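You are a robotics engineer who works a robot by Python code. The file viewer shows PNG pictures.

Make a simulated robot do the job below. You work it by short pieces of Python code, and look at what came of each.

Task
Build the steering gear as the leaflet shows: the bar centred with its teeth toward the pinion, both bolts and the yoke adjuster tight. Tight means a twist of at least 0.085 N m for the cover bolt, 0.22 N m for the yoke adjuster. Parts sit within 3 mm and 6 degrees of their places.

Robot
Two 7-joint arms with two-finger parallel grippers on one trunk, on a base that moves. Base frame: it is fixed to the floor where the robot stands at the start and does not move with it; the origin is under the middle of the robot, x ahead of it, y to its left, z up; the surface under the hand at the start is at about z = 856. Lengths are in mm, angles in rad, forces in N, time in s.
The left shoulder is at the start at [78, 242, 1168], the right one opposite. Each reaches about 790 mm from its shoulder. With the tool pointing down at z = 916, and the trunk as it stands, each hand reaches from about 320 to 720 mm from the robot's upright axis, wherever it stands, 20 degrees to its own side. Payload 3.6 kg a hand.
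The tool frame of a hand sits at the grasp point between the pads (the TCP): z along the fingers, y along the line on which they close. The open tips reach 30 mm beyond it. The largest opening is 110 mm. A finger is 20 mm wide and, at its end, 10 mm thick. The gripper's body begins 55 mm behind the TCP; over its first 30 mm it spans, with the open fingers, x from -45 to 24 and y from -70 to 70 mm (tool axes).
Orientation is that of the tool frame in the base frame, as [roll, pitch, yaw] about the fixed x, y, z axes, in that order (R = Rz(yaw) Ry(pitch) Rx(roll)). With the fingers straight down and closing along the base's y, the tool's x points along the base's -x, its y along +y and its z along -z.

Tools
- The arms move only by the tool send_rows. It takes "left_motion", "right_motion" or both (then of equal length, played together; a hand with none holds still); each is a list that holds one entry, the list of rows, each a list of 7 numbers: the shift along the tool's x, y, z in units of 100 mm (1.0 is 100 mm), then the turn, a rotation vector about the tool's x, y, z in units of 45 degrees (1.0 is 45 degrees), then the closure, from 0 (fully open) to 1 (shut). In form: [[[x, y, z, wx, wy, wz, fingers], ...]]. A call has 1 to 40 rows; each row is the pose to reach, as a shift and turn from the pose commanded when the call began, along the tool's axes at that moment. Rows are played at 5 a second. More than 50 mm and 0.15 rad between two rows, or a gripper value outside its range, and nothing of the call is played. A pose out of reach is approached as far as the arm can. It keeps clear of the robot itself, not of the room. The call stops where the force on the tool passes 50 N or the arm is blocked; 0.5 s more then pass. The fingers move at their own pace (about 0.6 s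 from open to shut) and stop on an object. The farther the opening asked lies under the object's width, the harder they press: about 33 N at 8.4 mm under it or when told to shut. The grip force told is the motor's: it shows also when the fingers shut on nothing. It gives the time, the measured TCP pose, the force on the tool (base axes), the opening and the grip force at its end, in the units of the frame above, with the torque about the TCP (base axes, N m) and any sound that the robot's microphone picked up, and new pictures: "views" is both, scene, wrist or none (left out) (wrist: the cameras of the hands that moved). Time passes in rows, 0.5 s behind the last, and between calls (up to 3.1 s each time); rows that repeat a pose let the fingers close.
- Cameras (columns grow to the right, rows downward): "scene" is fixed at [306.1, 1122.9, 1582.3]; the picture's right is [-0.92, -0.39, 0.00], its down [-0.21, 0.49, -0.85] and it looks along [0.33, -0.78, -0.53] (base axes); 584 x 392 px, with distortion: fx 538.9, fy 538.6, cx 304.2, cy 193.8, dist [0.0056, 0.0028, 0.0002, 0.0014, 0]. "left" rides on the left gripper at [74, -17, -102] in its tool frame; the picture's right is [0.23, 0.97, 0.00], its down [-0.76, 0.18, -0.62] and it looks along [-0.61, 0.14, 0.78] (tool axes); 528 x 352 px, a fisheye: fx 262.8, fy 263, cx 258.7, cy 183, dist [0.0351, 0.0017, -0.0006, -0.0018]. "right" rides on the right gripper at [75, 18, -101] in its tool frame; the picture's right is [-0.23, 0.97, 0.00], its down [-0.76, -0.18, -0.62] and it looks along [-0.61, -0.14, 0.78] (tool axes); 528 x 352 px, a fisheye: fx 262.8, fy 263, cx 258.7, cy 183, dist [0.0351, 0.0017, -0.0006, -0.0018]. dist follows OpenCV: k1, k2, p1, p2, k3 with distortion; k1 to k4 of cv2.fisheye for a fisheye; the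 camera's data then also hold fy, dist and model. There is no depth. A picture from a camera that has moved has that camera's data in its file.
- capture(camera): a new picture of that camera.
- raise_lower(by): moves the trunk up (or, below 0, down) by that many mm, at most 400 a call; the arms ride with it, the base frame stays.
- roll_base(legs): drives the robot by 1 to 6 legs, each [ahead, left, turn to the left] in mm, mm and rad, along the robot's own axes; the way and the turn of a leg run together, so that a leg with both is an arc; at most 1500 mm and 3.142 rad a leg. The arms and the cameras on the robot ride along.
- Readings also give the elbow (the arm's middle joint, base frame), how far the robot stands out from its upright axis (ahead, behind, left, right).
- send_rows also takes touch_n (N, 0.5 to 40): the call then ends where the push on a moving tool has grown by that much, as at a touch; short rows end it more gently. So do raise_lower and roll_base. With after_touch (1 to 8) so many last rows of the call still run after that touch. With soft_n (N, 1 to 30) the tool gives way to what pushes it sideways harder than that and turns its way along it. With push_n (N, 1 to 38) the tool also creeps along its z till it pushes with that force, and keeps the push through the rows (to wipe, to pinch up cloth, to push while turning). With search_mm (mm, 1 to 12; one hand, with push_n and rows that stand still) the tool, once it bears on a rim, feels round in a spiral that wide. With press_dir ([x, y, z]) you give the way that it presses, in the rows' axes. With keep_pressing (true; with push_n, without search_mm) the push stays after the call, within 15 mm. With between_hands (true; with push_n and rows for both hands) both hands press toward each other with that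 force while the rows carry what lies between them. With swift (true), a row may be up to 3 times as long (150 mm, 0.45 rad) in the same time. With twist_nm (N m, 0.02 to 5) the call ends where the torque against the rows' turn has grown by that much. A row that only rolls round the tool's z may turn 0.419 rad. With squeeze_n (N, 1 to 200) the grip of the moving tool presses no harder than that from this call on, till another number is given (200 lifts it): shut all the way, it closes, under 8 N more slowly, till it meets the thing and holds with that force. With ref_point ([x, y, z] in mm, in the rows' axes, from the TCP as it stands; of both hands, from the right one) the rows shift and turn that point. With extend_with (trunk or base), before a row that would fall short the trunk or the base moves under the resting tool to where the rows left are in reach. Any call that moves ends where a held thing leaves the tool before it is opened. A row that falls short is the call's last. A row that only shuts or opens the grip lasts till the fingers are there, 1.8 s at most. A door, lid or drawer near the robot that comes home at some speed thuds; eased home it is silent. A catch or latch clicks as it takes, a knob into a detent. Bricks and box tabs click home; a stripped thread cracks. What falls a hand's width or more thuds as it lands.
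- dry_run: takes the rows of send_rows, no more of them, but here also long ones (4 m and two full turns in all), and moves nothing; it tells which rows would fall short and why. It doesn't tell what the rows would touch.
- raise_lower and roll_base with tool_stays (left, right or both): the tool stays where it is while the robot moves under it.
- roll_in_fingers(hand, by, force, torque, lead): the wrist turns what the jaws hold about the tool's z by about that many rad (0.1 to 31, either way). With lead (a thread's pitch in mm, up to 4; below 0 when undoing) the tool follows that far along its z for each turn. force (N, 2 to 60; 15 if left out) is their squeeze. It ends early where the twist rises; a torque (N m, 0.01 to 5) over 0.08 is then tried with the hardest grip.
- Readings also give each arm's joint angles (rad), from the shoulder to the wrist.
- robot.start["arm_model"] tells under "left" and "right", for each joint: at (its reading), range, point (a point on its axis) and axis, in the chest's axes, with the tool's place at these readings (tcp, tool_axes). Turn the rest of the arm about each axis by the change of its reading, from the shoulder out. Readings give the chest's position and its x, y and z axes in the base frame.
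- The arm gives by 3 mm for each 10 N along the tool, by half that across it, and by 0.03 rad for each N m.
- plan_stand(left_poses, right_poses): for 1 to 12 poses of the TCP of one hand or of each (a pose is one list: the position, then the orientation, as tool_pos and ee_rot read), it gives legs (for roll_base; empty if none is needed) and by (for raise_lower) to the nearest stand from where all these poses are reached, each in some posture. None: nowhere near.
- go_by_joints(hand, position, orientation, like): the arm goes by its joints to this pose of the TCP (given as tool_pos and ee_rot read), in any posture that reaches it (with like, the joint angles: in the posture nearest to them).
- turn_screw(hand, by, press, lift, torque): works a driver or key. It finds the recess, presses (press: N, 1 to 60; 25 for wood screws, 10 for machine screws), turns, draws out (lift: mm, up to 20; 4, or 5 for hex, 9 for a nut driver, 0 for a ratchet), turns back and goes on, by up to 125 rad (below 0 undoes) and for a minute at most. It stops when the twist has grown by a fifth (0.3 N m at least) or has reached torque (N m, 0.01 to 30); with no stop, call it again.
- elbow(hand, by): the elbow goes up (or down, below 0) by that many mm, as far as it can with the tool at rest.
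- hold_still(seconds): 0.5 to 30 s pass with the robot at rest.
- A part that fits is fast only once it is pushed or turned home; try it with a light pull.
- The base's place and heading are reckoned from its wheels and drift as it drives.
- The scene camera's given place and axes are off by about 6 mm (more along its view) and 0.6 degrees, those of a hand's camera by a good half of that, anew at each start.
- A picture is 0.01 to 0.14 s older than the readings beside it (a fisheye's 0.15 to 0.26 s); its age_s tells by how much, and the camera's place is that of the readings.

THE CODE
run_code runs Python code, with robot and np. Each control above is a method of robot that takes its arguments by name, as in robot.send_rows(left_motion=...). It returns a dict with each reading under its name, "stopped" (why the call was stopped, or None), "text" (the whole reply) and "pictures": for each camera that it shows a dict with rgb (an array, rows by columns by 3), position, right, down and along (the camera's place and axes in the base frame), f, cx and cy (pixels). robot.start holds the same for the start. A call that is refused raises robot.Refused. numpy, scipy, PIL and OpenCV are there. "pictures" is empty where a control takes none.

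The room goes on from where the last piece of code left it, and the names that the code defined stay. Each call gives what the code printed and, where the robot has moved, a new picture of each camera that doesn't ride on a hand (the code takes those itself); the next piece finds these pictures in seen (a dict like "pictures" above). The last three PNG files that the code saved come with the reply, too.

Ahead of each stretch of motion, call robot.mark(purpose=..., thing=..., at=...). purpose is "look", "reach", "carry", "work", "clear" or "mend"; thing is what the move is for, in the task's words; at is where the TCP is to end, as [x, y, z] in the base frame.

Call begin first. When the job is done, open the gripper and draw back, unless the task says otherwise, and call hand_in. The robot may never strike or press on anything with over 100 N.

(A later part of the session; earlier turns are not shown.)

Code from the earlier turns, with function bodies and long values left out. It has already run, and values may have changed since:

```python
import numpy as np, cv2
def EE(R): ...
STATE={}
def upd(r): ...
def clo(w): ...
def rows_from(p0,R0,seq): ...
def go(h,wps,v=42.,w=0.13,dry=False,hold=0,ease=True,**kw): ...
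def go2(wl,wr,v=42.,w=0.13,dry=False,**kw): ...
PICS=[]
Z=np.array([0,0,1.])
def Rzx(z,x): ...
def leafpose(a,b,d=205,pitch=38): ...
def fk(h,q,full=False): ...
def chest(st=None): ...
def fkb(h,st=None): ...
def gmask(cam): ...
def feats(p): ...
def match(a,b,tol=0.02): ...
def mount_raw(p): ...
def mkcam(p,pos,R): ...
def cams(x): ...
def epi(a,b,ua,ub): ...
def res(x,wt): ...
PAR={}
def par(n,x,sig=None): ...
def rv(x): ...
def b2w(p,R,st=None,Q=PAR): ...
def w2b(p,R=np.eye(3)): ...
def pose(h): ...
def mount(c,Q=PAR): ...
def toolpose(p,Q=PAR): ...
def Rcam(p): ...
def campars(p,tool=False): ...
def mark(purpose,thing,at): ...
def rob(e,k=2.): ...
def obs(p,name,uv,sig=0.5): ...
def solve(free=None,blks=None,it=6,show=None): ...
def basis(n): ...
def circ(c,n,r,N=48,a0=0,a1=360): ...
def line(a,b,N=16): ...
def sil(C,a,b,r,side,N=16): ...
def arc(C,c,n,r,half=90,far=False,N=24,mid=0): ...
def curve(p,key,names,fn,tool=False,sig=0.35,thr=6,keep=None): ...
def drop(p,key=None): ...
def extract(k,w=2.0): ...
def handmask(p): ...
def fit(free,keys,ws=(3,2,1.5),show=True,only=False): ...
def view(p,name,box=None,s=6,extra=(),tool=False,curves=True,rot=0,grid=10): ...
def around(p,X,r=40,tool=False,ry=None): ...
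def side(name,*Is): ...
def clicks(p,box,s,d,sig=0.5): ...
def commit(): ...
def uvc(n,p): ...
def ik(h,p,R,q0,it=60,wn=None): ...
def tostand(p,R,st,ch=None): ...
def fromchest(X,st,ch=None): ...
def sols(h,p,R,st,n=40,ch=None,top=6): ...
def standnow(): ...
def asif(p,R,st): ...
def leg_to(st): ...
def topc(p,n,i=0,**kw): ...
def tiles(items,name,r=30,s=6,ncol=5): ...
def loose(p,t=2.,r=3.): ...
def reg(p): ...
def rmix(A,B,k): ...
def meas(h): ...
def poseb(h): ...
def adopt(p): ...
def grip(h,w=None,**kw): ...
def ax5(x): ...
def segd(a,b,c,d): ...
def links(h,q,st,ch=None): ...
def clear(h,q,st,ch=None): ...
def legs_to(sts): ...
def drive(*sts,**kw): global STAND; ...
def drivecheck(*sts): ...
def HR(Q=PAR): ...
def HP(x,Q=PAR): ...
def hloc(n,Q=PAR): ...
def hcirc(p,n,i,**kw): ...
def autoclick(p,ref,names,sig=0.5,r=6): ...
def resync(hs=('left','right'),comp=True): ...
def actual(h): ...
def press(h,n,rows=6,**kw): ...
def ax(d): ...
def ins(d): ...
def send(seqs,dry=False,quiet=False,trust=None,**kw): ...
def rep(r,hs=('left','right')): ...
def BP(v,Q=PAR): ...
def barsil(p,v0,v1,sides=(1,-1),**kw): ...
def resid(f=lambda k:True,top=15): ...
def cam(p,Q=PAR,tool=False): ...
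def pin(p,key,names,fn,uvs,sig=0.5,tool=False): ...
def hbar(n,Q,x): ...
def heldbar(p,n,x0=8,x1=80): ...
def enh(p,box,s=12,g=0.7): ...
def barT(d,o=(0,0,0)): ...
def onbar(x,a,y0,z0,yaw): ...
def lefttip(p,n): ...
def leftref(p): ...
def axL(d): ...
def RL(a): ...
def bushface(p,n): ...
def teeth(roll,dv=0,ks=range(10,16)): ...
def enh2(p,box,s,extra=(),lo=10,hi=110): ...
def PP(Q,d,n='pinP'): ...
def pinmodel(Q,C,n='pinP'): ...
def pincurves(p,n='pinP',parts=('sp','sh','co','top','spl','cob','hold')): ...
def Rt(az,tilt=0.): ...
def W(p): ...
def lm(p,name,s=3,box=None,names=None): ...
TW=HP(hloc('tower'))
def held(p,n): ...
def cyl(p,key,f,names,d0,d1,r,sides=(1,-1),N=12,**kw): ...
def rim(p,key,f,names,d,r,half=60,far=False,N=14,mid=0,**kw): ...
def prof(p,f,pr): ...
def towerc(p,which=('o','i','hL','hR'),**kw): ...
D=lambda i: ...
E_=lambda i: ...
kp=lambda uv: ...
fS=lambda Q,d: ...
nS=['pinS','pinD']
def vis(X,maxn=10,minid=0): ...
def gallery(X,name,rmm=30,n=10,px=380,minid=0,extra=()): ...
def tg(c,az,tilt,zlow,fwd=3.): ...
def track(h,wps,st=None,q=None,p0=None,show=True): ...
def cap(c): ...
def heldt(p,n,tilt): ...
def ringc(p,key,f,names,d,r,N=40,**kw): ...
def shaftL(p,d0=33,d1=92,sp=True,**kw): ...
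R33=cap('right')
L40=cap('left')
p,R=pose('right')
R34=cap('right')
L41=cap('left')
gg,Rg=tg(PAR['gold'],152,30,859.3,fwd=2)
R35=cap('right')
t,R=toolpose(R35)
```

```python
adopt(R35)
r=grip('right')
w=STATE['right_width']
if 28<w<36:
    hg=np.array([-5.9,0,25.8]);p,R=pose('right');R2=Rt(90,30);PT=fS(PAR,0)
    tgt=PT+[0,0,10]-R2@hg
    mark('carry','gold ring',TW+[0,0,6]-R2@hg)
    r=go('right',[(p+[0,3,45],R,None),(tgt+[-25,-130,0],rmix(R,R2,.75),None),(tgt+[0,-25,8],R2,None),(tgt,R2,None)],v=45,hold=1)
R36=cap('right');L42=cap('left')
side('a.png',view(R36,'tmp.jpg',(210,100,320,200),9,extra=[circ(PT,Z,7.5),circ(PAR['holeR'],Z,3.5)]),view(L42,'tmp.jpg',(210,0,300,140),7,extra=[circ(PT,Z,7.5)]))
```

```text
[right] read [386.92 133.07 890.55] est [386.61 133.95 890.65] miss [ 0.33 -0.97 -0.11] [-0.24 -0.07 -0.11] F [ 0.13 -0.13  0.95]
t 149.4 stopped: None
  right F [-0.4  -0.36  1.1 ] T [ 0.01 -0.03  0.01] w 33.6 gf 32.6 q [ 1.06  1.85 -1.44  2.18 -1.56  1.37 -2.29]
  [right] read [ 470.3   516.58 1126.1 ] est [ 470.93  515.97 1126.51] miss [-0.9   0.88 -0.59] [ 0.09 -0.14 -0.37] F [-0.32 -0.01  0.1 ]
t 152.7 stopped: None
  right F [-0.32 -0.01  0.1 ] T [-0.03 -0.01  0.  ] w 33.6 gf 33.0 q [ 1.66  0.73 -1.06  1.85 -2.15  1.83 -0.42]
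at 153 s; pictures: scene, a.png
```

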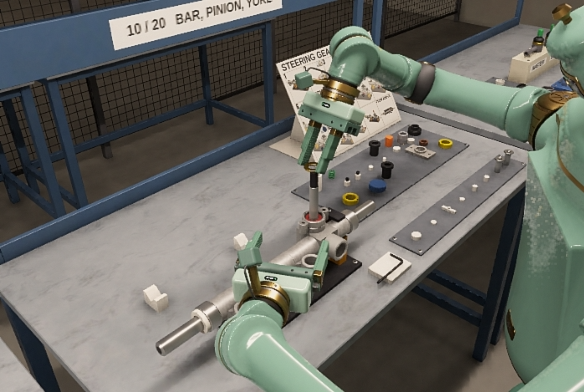

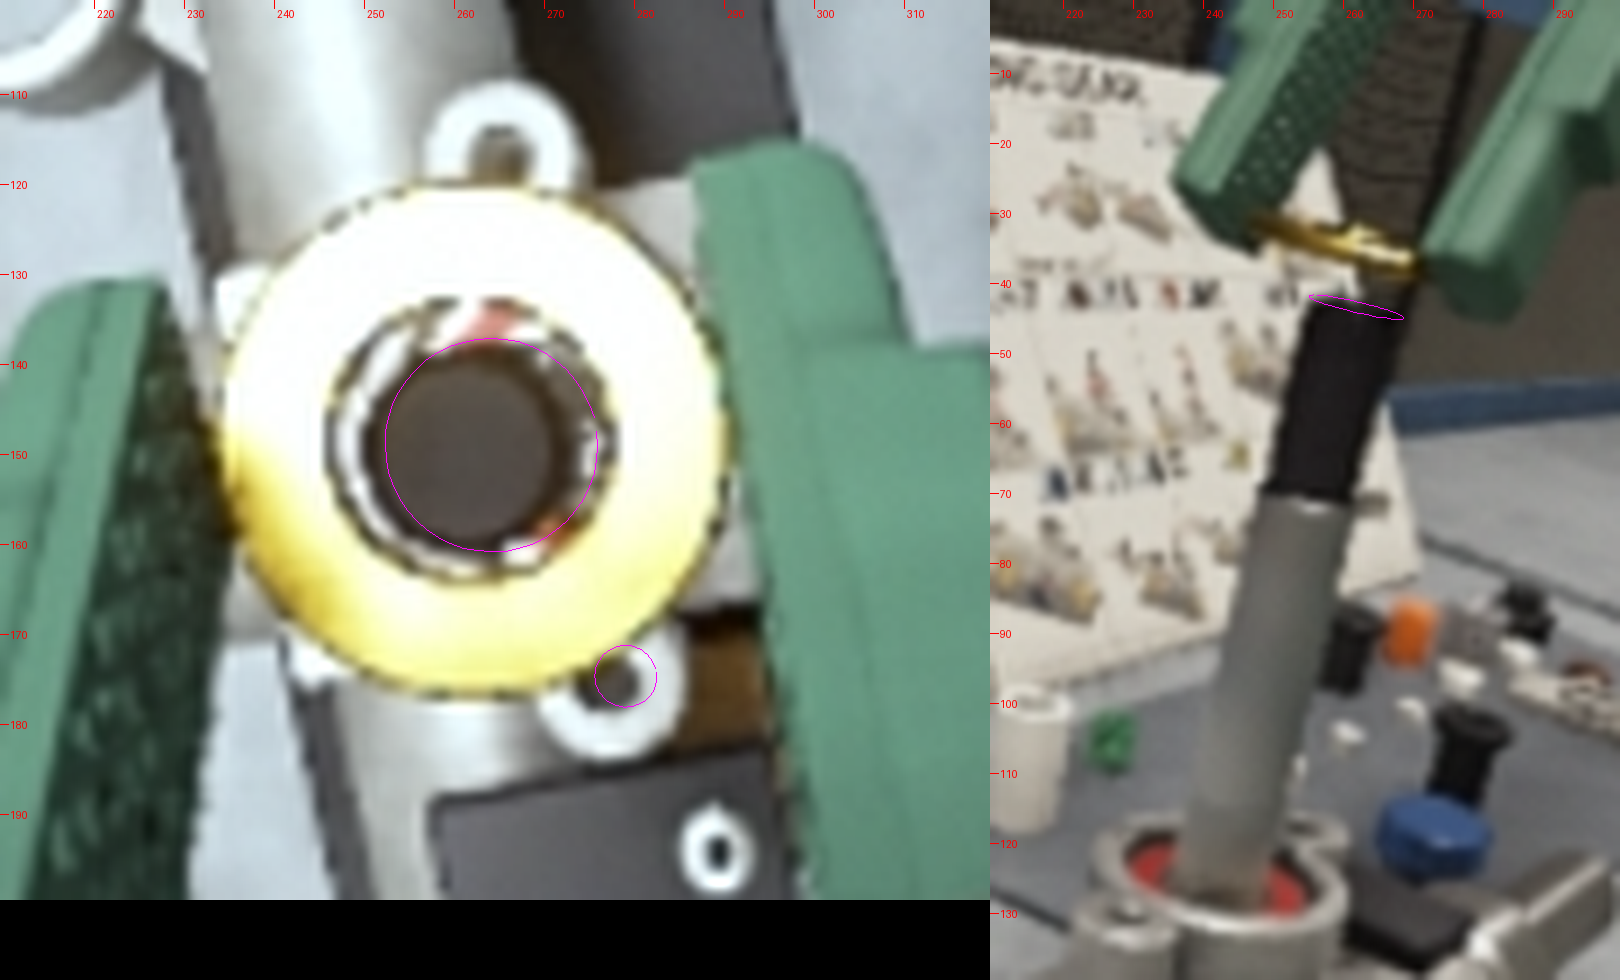

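```python
par('hG',[-5.9,0,25.8,0,0],[.7,.4,.7,15,8]);par('rG',[16.8,9.5],[.15,.5])
fG,nG,lG=heldt(R36,'hG',30);loose(R36,2,1.5)
ringc(R36,'g0',lG,['hG','rG'],0,lambda Q:Q['rG'][0],tool=True);ringc(R36,'g1',lG,['hG','rG'],0,lambda Q:Q['rG'][1],tool=True)
clicks(R36,(210,100),9,dict(holeR=(608,682),csR=(717,850)),0.5);commit()
pin(R36,'ptop',nS,lambda Q,C:circ(fS(Q,0),Z,7.3,80),[(210+x/9-.5,100+y/9-.5) for x,y in((365,450),(470,550),(470,346),(395,520),(395,380))])
fit(['hG','rG','e%d'%R36['id']],lambda k:k[0]==R36['id'],ws=(1.5,1,1))
b=fG(PAR,3);print(PAR['e%d'%R36['id']],b,fS(PAR,0))
view(R36,'a.png',(210,100,320,200),9,extra=[circ(PT,Z,7.5),circ(PAR['holeR'],Z,3.5),circ(PAR['holeL'],Z,3.5)])
```

```text
cost 22 n 86 last step 0.09
  hG [-5.6  -0.21 26.09 -2.32 -0.72] +- [ 0.32  0.08  0.54 14.53  7.86]
  rG [16.71  9.74] +- [0.08 0.07]
cost 18 n 85 last step 0.02
  hG [-5.61 -0.2  26.14  0.08 -0.55] +- [ 0.32  0.08  0.54 14.51  7.86]
  rG [16.69  9.74] +- [0.08 0.07]
[ 1.75 -0.02  0.68  0.37 -0.75  0.3 ] [ 472.57  524.2  1098.76] [ 471.21  523.5  1091.39]
at 153 s; pictures: a.png
```

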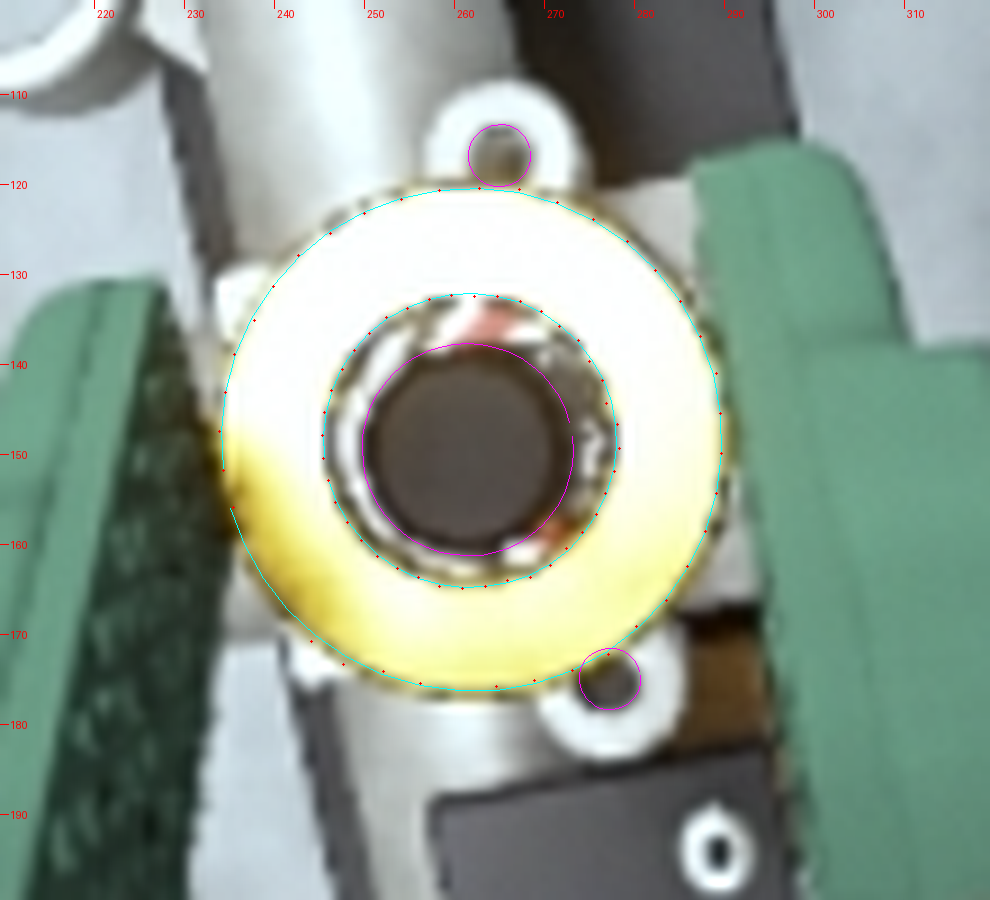

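```python
adopt(R36);p,R=pose('right');b=fG(PAR,0)
d=(fS(PAR,0)-b)*[1,1,0];d2=(PAR['tower']+[0.2,0.4,0]-b)*[1,1,0];print(d,d2)
r=go('right',[(p+d+[0,0,-4],R,None),(p+d+[0,0,-35],R,None),(p+d2+[0,0,998.3-b[2]],R,None)],v=5,ease=False,touch_n=4)
R37=cap('right');L43=cap('left')
print('ring top z',b[2]+actual('right')[0][2]-p[2])
side('a.png',view(R37,'tmp.jpg',(200,90,330,210),7),view(L43,'tmp.jpg',(205,30,305,160),7))
```

```text
[-1.36 -0.7  -0.  ] [-1.65 -0.02 -0.  ]
  [right] read [ 468.56  515.14 1024.89] est [ 471.04  515.92 1024.89] miss [-2.49 -0.76  1.16] [-0.1   0.04  0.09] F [0.34 0.23 0.2 ]
t 157.7 stopped: stopped in row 21 (right hand): the force on the tool changed by as much as was asked; the commanded pose now lies on the row's line, as far along as the tool got
  right F [0.34 0.23 0.2 ] T [ 0.03  0.   -0.04] w 33.6 gf 33.1 q [ 1.43  0.78 -1.1   1.94 -2.24  1.62 -0.35]
ring top z 999.4593723315766
at 158 s; pictures: scene, a.png
```

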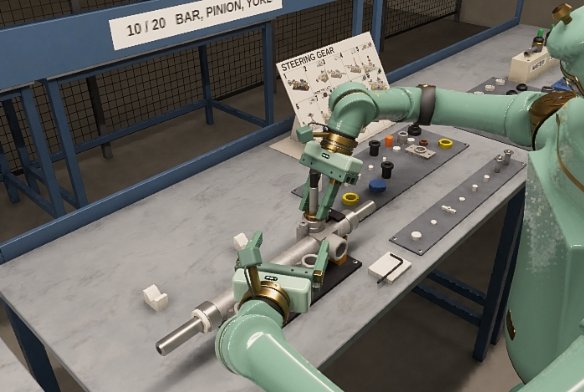

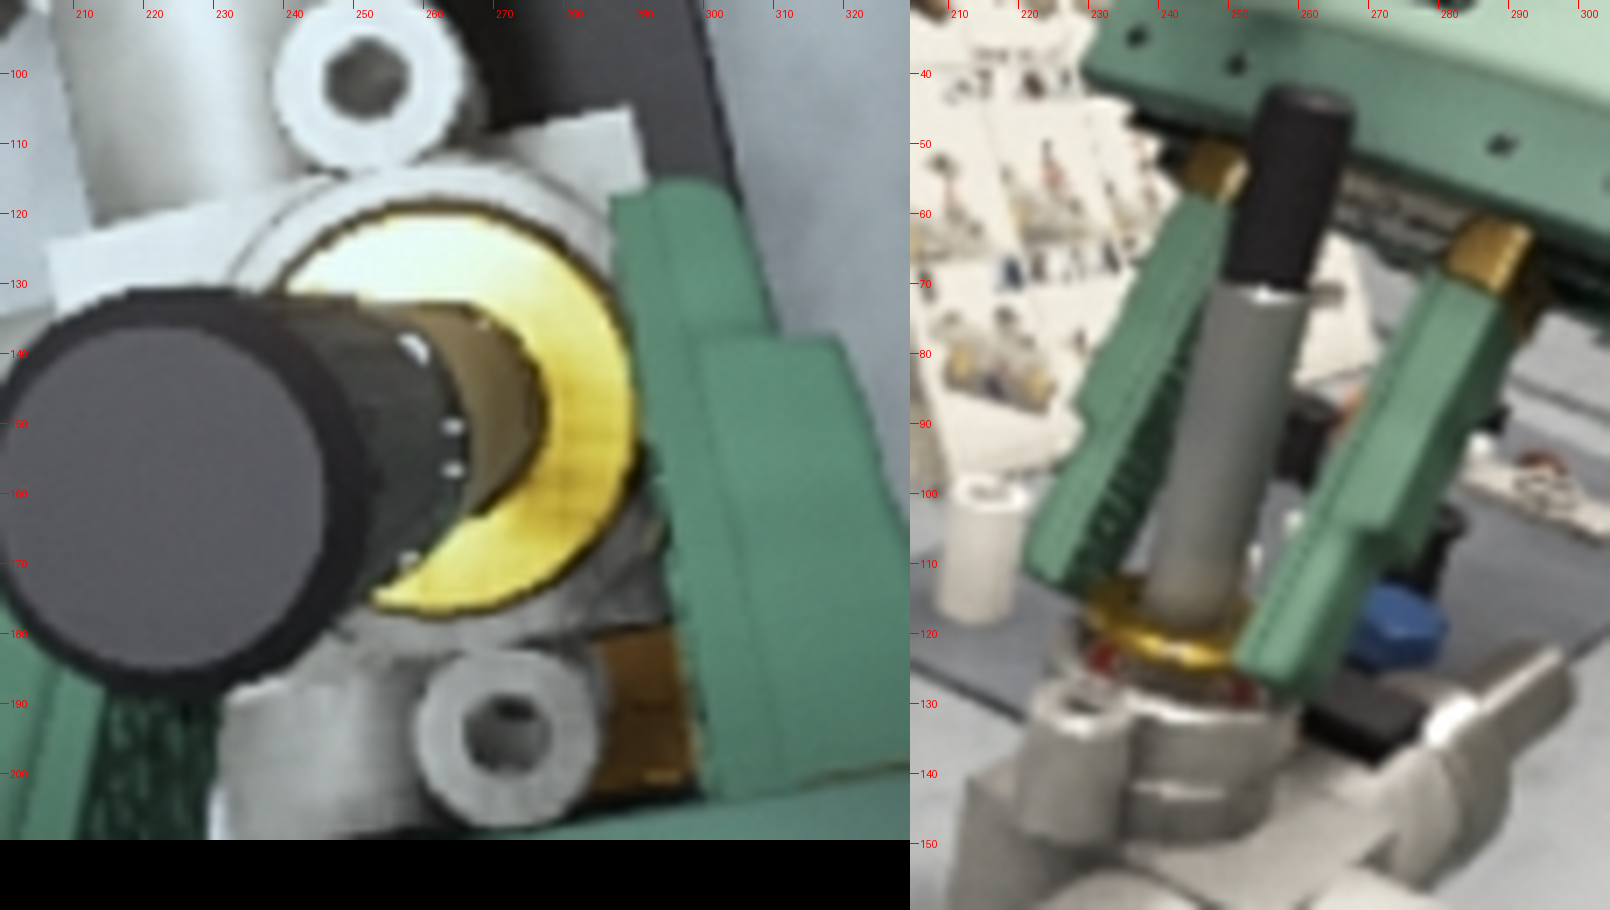

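```python
mark('clear','gold ring',pose('right')[0])
p,R=pose('right')
r=send({'right':[(p+[0,0,.5],R,clo(46))]*2})
R38=cap('right');L44=cap('left')
side('a.png',view(R38,'tmp.jpg',(200,90,330,210),7),view(L44,'tmp.jpg',(215,95,275,150),15,extra=[circ(TW,Z,17)]))
gallery(PAR['cvC'],'b.png',rmm=55,n=10)
```

```text
[right] read [ 468.98  515.42 1025.  ] est [ 470.84  515.87 1025.35] miss [-2.07 -0.48 -0.39] [-0.1   0.04  0.09] F [0.08 0.35 0.1 ]
t 158.2 stopped: None
  right F [0.08 0.35 0.1 ] T [0.03 0.   0.01] w 45.9 gf 0.1 q [ 1.43  0.78 -1.1   1.94 -2.24  1.62 -0.35]
at 158 s; pictures: scene, a.png, b.png
```

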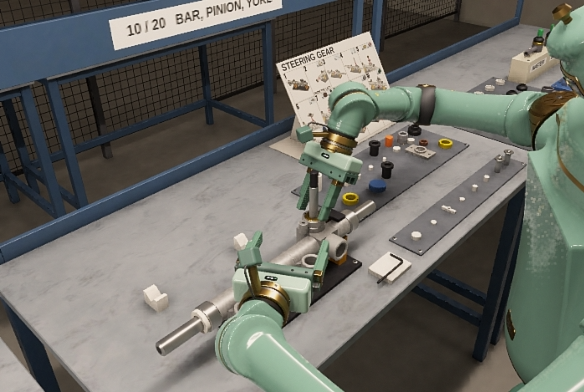

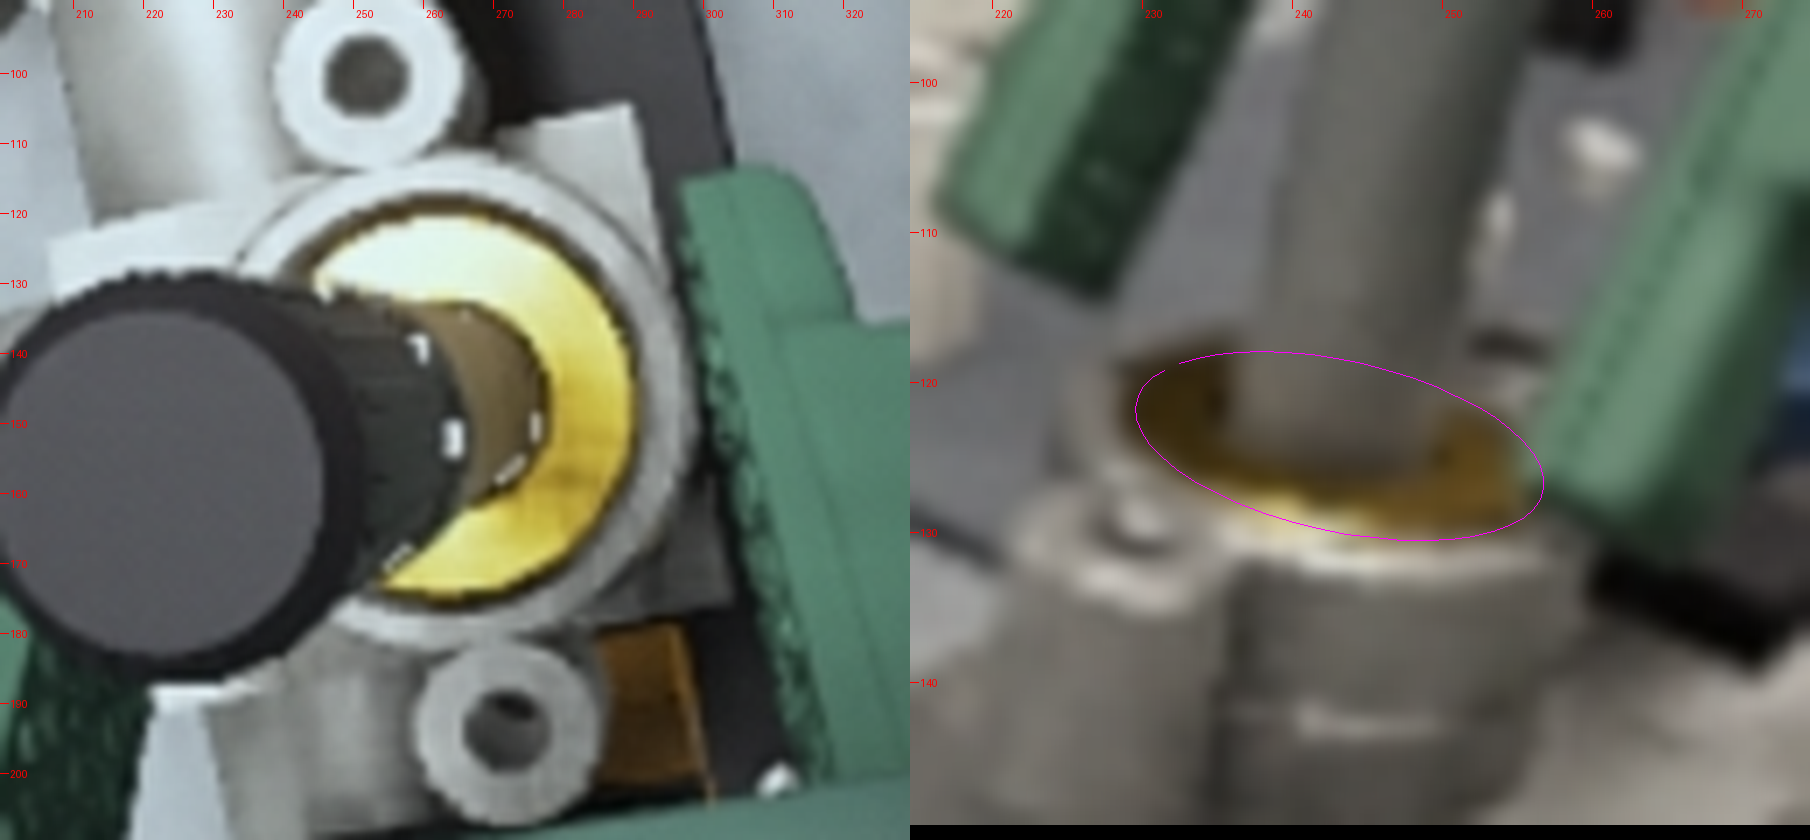

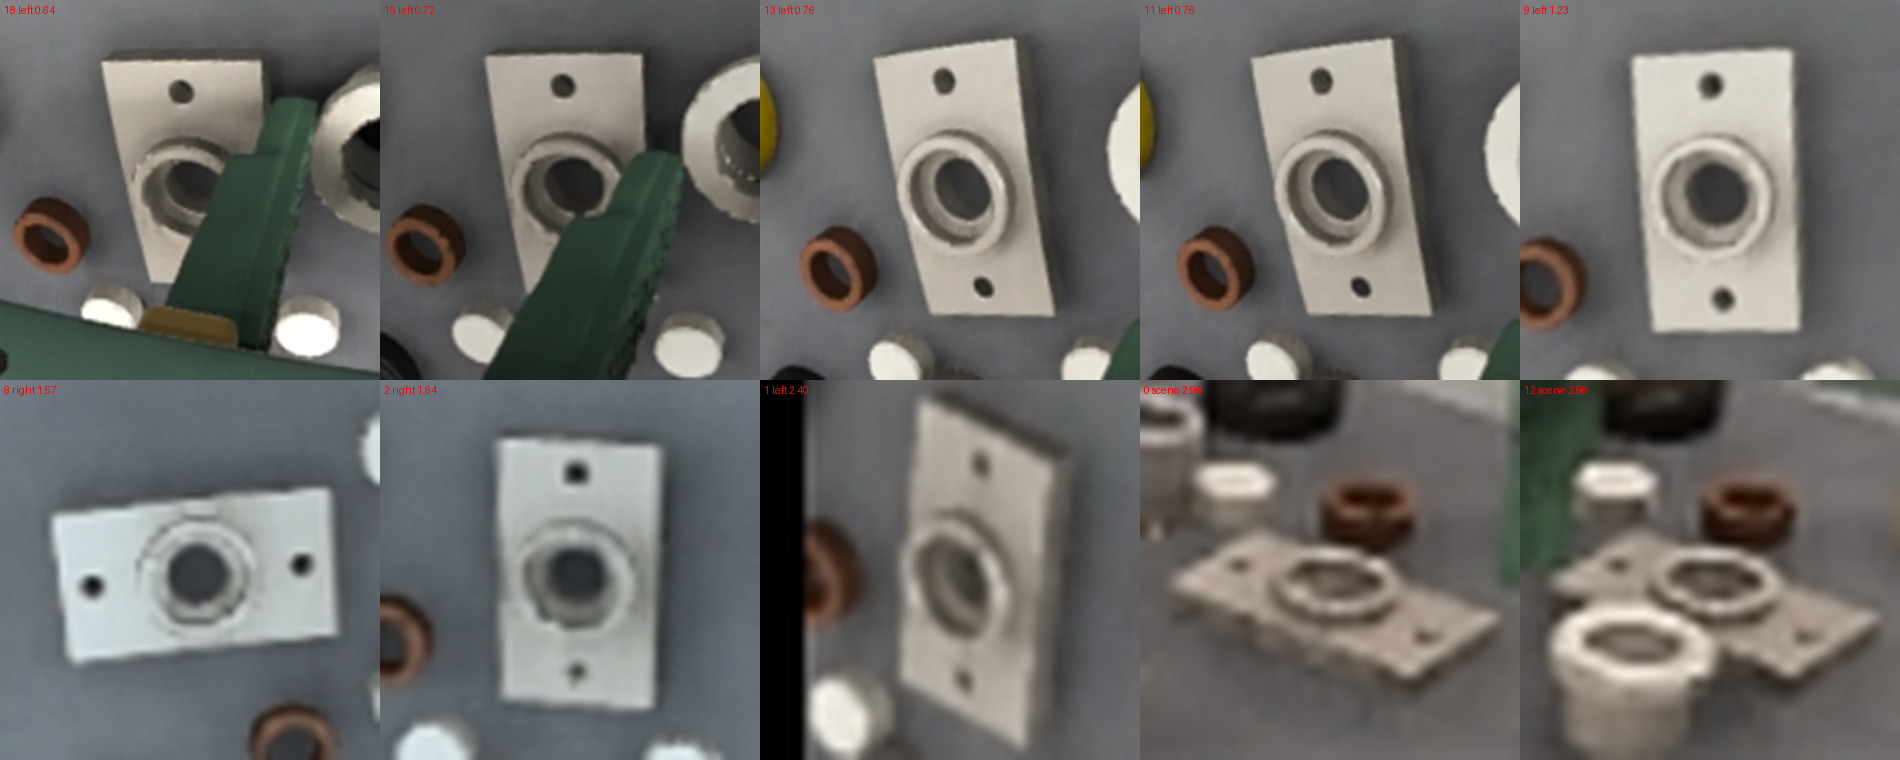

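```python
par('cov',[594.6,-70,863,17],[3,3,1.5,40]);par('covD',[40,22,30.1,3.3,17,6.5,12.8,9.5],[2,2,.2,.5,1,1.5,1,1])
def cvf(n):
    def F(Q,X):
        c=Q[n];return c[:3]+np.array(X,float)@rv([0,0,c[3]]).T
    return F
def covcurves(p,F,names,parts=('e0','e1','e2','e3','h0','h1','bo','bi'),tool=False,**kw):
    names=names+['covD']
    for i,(a,b) in enumerate((((1,.85),(1,-.85)),((-1,.85),(-1,-.85)),((.9,1),(-.9,1)),((.9,-1),(-.9,-1)))):
        if 'e%d'%i in parts: curve(p,'cov_e%d'%i,names,lambda Q,C,a=a,b=b:F(Q,line([a[0]*Q['covD'][0],a[1]*Q['covD'][1],0],[b[0]*Q['covD'][0],b[1]*Q['covD'][1],0],16)),tool=tool,**kw)
    for i,s in enumerate((1,-1)):
        if 'h%d'%i in parts: curve(p,'cov_h%d'%i,names,lambda Q,C,s=s:F(Q,circ([s*Q['covD'][2],0,0],Z,Q['covD'][3],20)),tool=tool,**kw)
    if 'bo' in parts: curve(p,'cov_bo',names,lambda Q,C:F(Q,circ([0,0,Q['covD'][5]],Z,Q['covD'][4],40)),tool=tool,**kw)
    if 'bi' in parts: curve(p,'cov_bi',names,lambda Q,C:F(Q,circ([0,0,Q['covD'][5]],Z,Q['covD'][6],40)),tool=tool,**kw)
    if 'ci' in parts: curve(p,'cov_ci',names,lambda Q,C:F(Q,circ([0,0,0],Z,Q['covD'][7],40)),tool=tool,**kw)
for i in (13,9,8,2): covcurves(PICS[i],cvf('cov'),['cov'])
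fit(['cov','covD'],lambda k:k[1].startswith('cov_'),ws=(2,1.5,1))
tiles([(PICS[i],PAR['cov'][:3]) for i in (13,9,8)],'a.png',r=60,s=5,ncol=3)
p,R=pose('right');gc,Rc=tg(PAR['cov'],np.degrees(PAR['cov'][3]*1e-3),30,857.9)
track('right',[(p+R@[-18,0,-38],R,None),(gc+[-20,60,90],Rc,None),(gc,Rc,None),(gc+[0,0,50],Rc,None),(tg(TW,90,30,1110)[0]+[40,-150,0],Rt(70,30),None),(tg(TW,90,30,1105)[0],Rt(90,30),None),(tg(TW,90,30,993)[0],Rt(90,30),None)]);
```

```text
cost 99 n 652 last step 0.02
  cov [595.22 -70.14 861.99   9.59] +- [0.07 0.11 0.2  1.79]
  covD [39.18 22.12 30.11  3.2  17.02  6.2  13.66  9.5 ] +- [0.07 0.05 0.11 0.09 0.07 0.14 0.07 1.  ]
[ 471.  481. 1049.] margin (np.float64(0.49), 4, np.float64(0.0)) q [ 1.46  0.89 -1.06  2.02 -2.18  1.67 -0.38] elbow [ 475.  113. 1118.] (25, 'palm', 'pinion')
[566. -10. 979.] margin (np.float64(0.14), 4, np.float64(0.0)) q [ 1.19  2.17 -1.39  2.09 -2.04  0.88  0.51] elbow [ 225. -122. 1248.] (71, 'palm', 'pinion')
[586. -70. 889.] margin (np.float64(0.42), 2, np.float64(0.0)) q [ 1.24  2.03 -1.7   1.8  -1.96  0.57  0.45] elbow [ 256. -122. 1215.] (65, 'palm', 'bench')
[586. -70. 939.] margin (np.float64(0.45), 2, np.float64(0.0)) q [ 1.21  2.11 -1.55  1.85 -1.87  0.7   0.31] elbow [ 237. -124. 1233.] (90, 'palm', 'bench')
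[ 511.  364. 1141.] margin (np.float64(0.25), 4, np.float64(0.0)) q [ 1.39  1.1  -0.63  2.09 -2.28  2.1  -0.42] elbow [ 454.   44. 1132.] (127, 'palm', 'bench')
[ 471.  514. 1136.] margin (np.float64(0.45), 4, np.float64(0.0)) q [ 1.54  0.65 -0.85  1.84 -2.35  2.06 -0.55] elbow [ 483.  184. 1132.] (83, 'palm', 'pinion')
[ 471.  514. 1024.] margin (np.float64(0.42), 5, np.float64(0.0)) q [ 1.25  0.69 -0.85  1.94 -2.44  1.85 -0.5 ] elbow [ 467.  159. 1061.] (7, 'palm', 'pinion')
at 158 s; pictures: a.png
```

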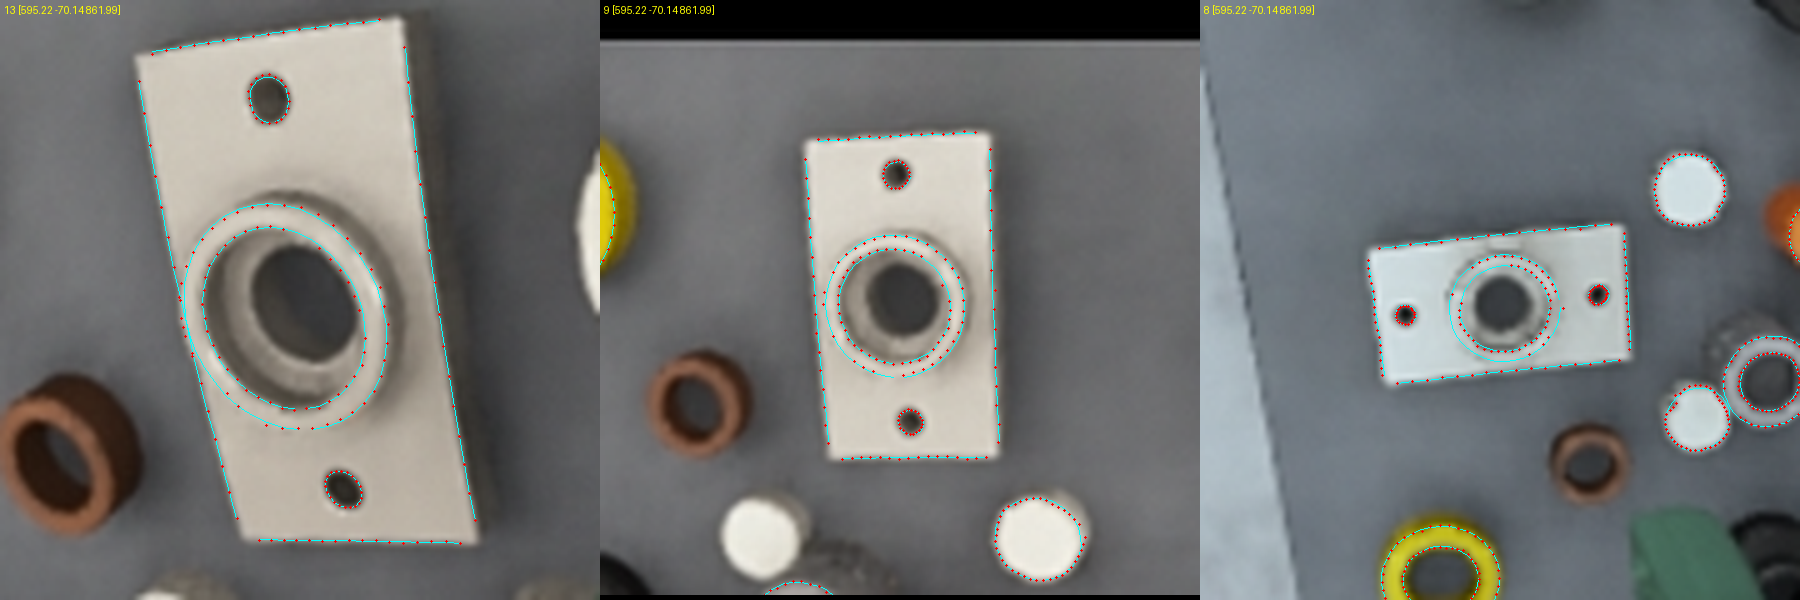

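```python
p,R=pose('right')
mark('reach','cover plate',gc)
r=go('right',[(p+R@[-18,0,-38],R,None),(np.array([545,280,1040.]),rmix(R,Rc,.4),None),(gc+[0,50,85],rmix(R,Rc,.95),None),(gc+[0,0,38],Rc,clo(60))],v=47,w=.14,hold=1)
R39=cap('right');L45=cap('left')
F_=cvf('cov');box=F_(PAR,[[39,22,0],[39,-22,0],[-39,-22,0],[-39,22,0],[39,22,0]])
side('a.png',view(R39,'tmp.jpg',(120,0,420,230),4.5,curves=False,extra=[box]+[[PAR[n][:3]] for n in('seal','pegA','pegB','yoke','orange','yel2','dust')]),view(L45,'tmp.jpg',(215,105,270,150),10))
```

```text
[right] read [585.97 -71.82 925.94] est [585.86 -70.71 926.41] miss [ 0.13 -1.59 -0.66] [0.04 0.31 0.1 ] F [-0.21 -0.29  0.  ]
t 161.9 stopped: None
  right F [-0.21 -0.29  0.  ] T [ 0.01  0.04 -0.02] w 59.9 gf 0.0 q [ 1.27  2.09 -1.6   1.84 -1.91  0.7   0.32]
at 162 s; pictures: scene, a.png
```

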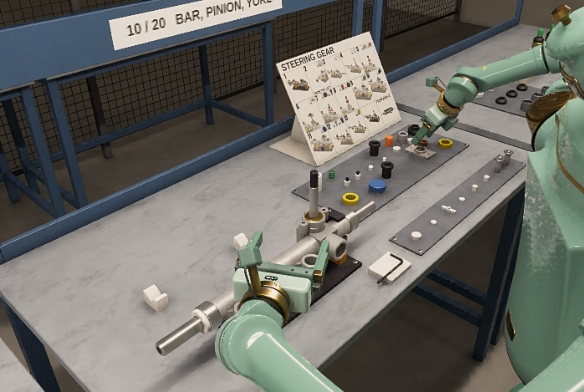

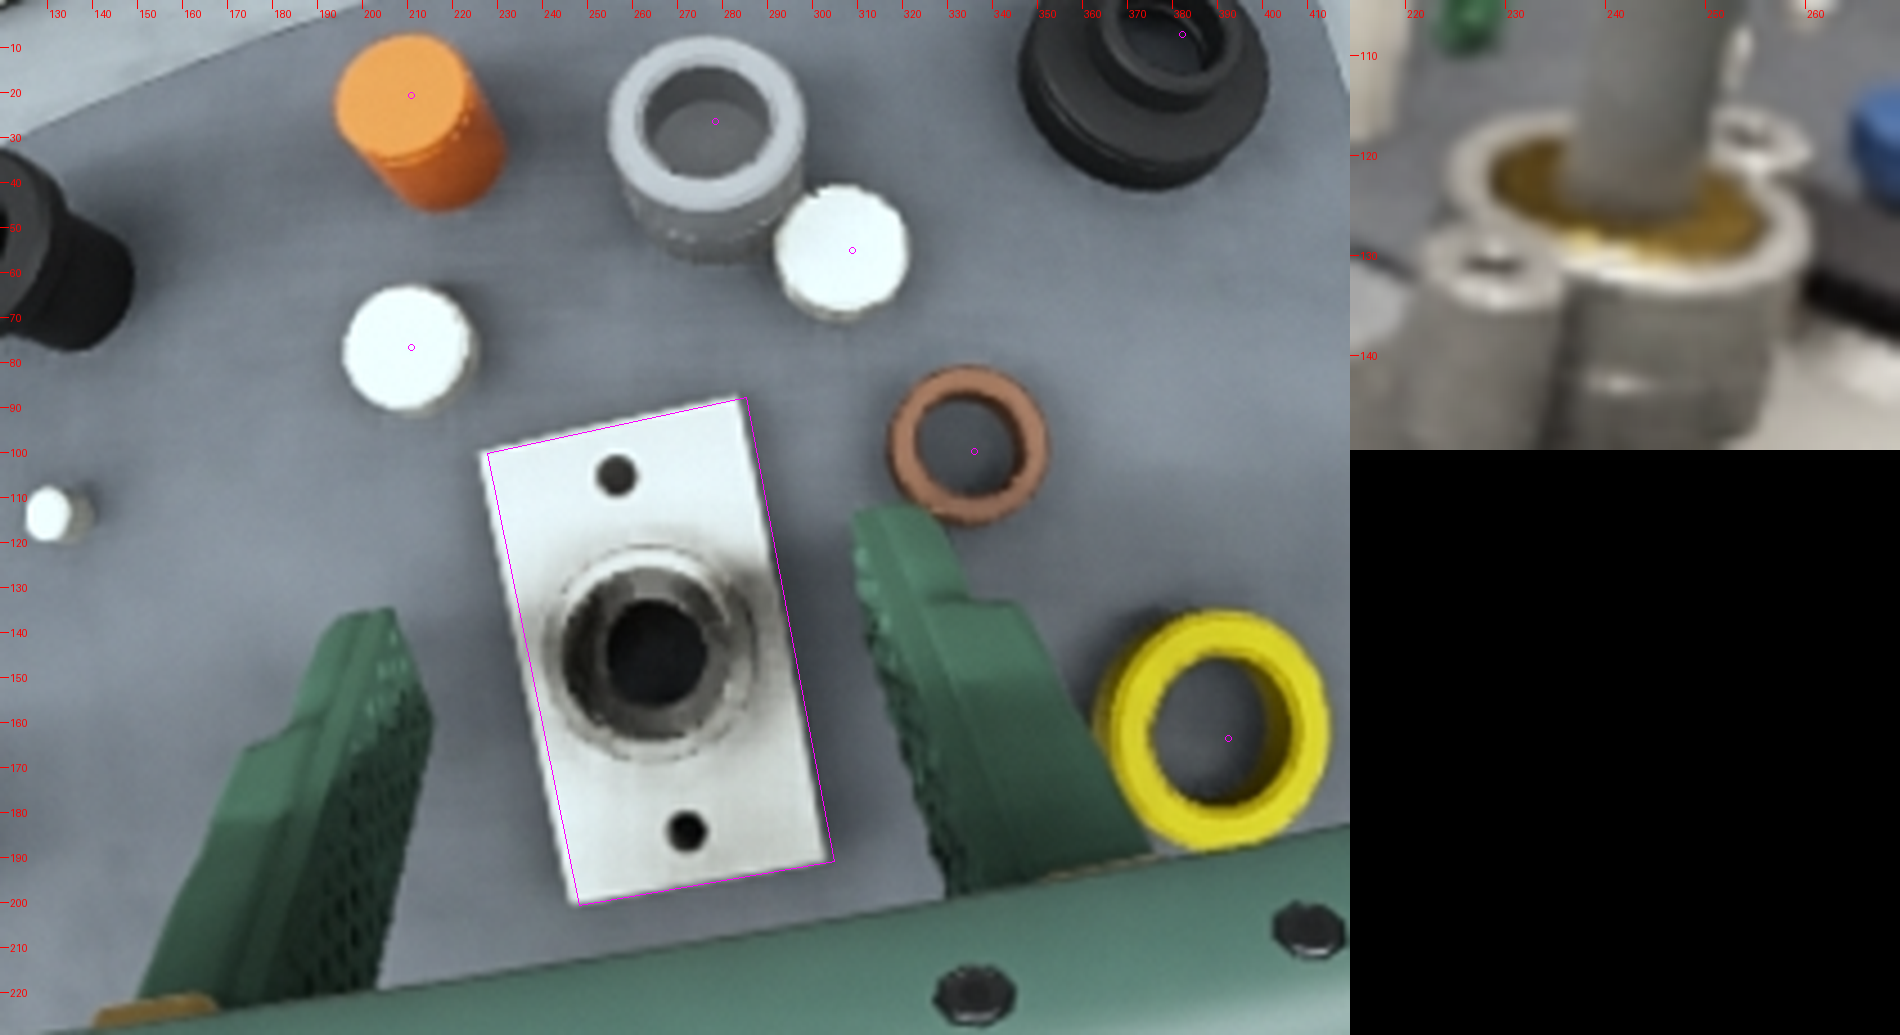

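```python
loose(R38,2,1.5);towerc(R38,('hL','hR'));towerc(R38,('o',),keep=lambda uv:(uv[:,0]>250)&(uv[:,1]<165))
fit(['e%d'%R38['id']],lambda k:k[0]==R38['id'],ws=(3,2,1.));t,R=toolpose(R38);print(PAR['e%d'%R38['id']],'corner',t+R@[-9.8,0,29.8])
loose(R39,1.5,1.5);covcurves(R39,cvf('cov'),['cov'],parts=('e0','e1','e2','e3','h0','h1'))
topc(R39,'pegA');topc(R39,'pegB');topc(R39,'yel2',1);topc(R39,'yoke',1);topc(R39,'yoke',0);topc(R39,'orange',0)
par('sealT',[619,-126.5,865],[2,2,2]);par('rsealT',[12.5,8.6],[1,1])
fit(['e%d'%R39['id']],lambda k:k[0]==R39['id'],ws=(2.5,1.5,1.))
for p_ in (R39,PICS[13],PICS[8]): topc(p_,'sealT',0);topc(p_,'sealT',1)
fit(['e%d'%R39['id'],'sealT','rsealT','cov','yoke','orange','yel2','pegA','pegB'],lambda k:k[0]==R39['id'] or k[1].startswith('sealT'),ws=(1.5,1,1.))
t,R=toolpose(R39);print(PAR['e%d'%R39['id']],t,'corner',t+R@[-9.8,0,29.8])
view(R39,'a.png',(180,0,420,210),5)
tiles([(PICS[i],'sealT') for i in (13,8)],'b.png',r=22,s=10,ncol=2)
```

```text
cost 18 n 48 last step 0.01
[ 0.39 -0.59 -0.46 -0.1  -0.02 -0.17] corner [471.31 521.72 994.19]
cost 87 n 332 last step 0.01
cost 298 n 2308 last step 0.01
  sealT [ 619.9  -127.35  863.91] +- [0.1  0.14 0.22]
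  rsealT [12.47  8.98] +- [0.07 0.08]
  cov [595.14 -70.   862.22   9.48] +- [0.05 0.07 0.12 1.39]
  yoke [673.81 -95.23 883.53] +- [0.12 0.11 0.19]
  orange [691.58 -49.74 882.14] +- [0.27 0.14 0.46]
  yel2 [ 567.03 -161.31  867.56] +- [0.06 0.13 0.14]
  pegA [655.06 -38.53 863.28] +- [0.15 0.1  0.25]
  pegB [ 655.82 -113.54  863.54] +- [0.16 0.15 0.29]
cost 298 n 2306 last step 0.01
  sealT [ 619.91 -127.35  863.95] +- [0.1  0.14 0.22]
  rsealT [12.47  8.99] +- [0.07 0.08]
  cov [595.14 -70.   862.21   9.53] +- [0.05 0.07 0.12 1.4 ]
  yoke [673.81 -95.23 883.53] +- [0.12 0.11 0.19]
  orange [691.58 -49.74 882.14] +- [0.27 0.14 0.46]
  yel2 [ 567.03 -161.31  867.56] +- [0.06 0.13 0.14]
  pegA [655.07 -38.53 863.28] +- [0.15 0.1  0.25]
  pegB [ 655.82 -113.54  863.54] +- [0.16 0.15 0.29]
[-0.54 -1.25  0.35  0.25 -0.05 -1.71] [585.31 -71.96 926.76] corner [591.63 -71.88 896.03]
at 162 s; pictures: a.png, b.png
```

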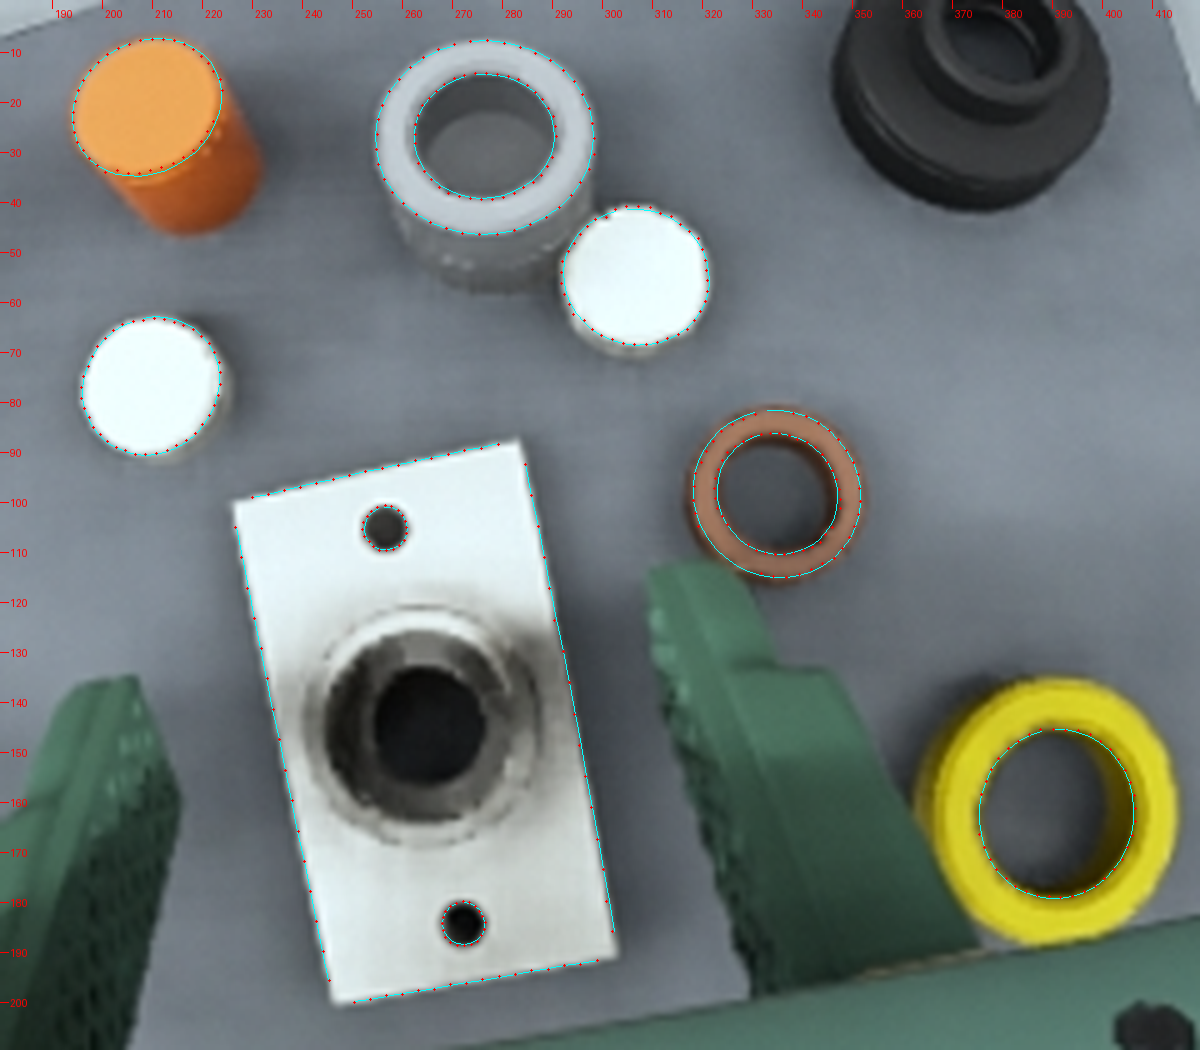

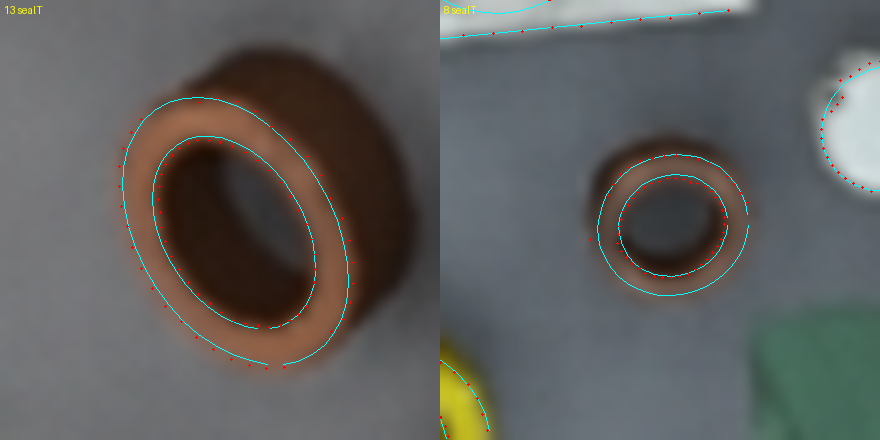

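```python
adopt(R39)
gc,Rc=tg(PAR['cov'],np.degrees(PAR['cov'][3]*1e-3),30,857.6,fwd=2)
r=go('right',[(gc,Rc,clo(55))],v=18)
R40=cap('right');loose(R40,.7,1);covcurves(R40,cvf('cov'),['cov'],parts=('e0','e1','h0','h1'))
fit(['e%d'%R40['id']],lambda k:k[0]==R40['id'],ws=(2,1.5,1.));print(PAR['e%d'%R40['id']]);t,R=toolpose(R40);print('in tool',R.T@(PAR['cov'][:3]-t),'corner',t+R@[-9.8,0,29.8])
view(R40,'a.png',(170,50,350,230),5)
```

```text
[right] read [588.37 -68.04 886.95] est [586.89 -69.87 888.17] miss [ 1.67  2.02 -1.36] [-0.06 -0.15  0.34] F [ 0.16 -0.15  0.  ]
t 163.4 stopped: None
  right F [ 0.16 -0.15  0.  ] T [0.01 0.01 0.01] w 54.8 gf 0.1 q [ 1.28  2.03 -1.72  1.81 -1.99  0.59  0.45]
cost 11 n 54 last step 0.01
[ 0.06 -0.08  0.27 -0.04 -0.03  0.26]
in tool [-6.04  0.13 26.81] corner [593.38 -69.89 857.74]
at 163 s; pictures: scene, a.png
```

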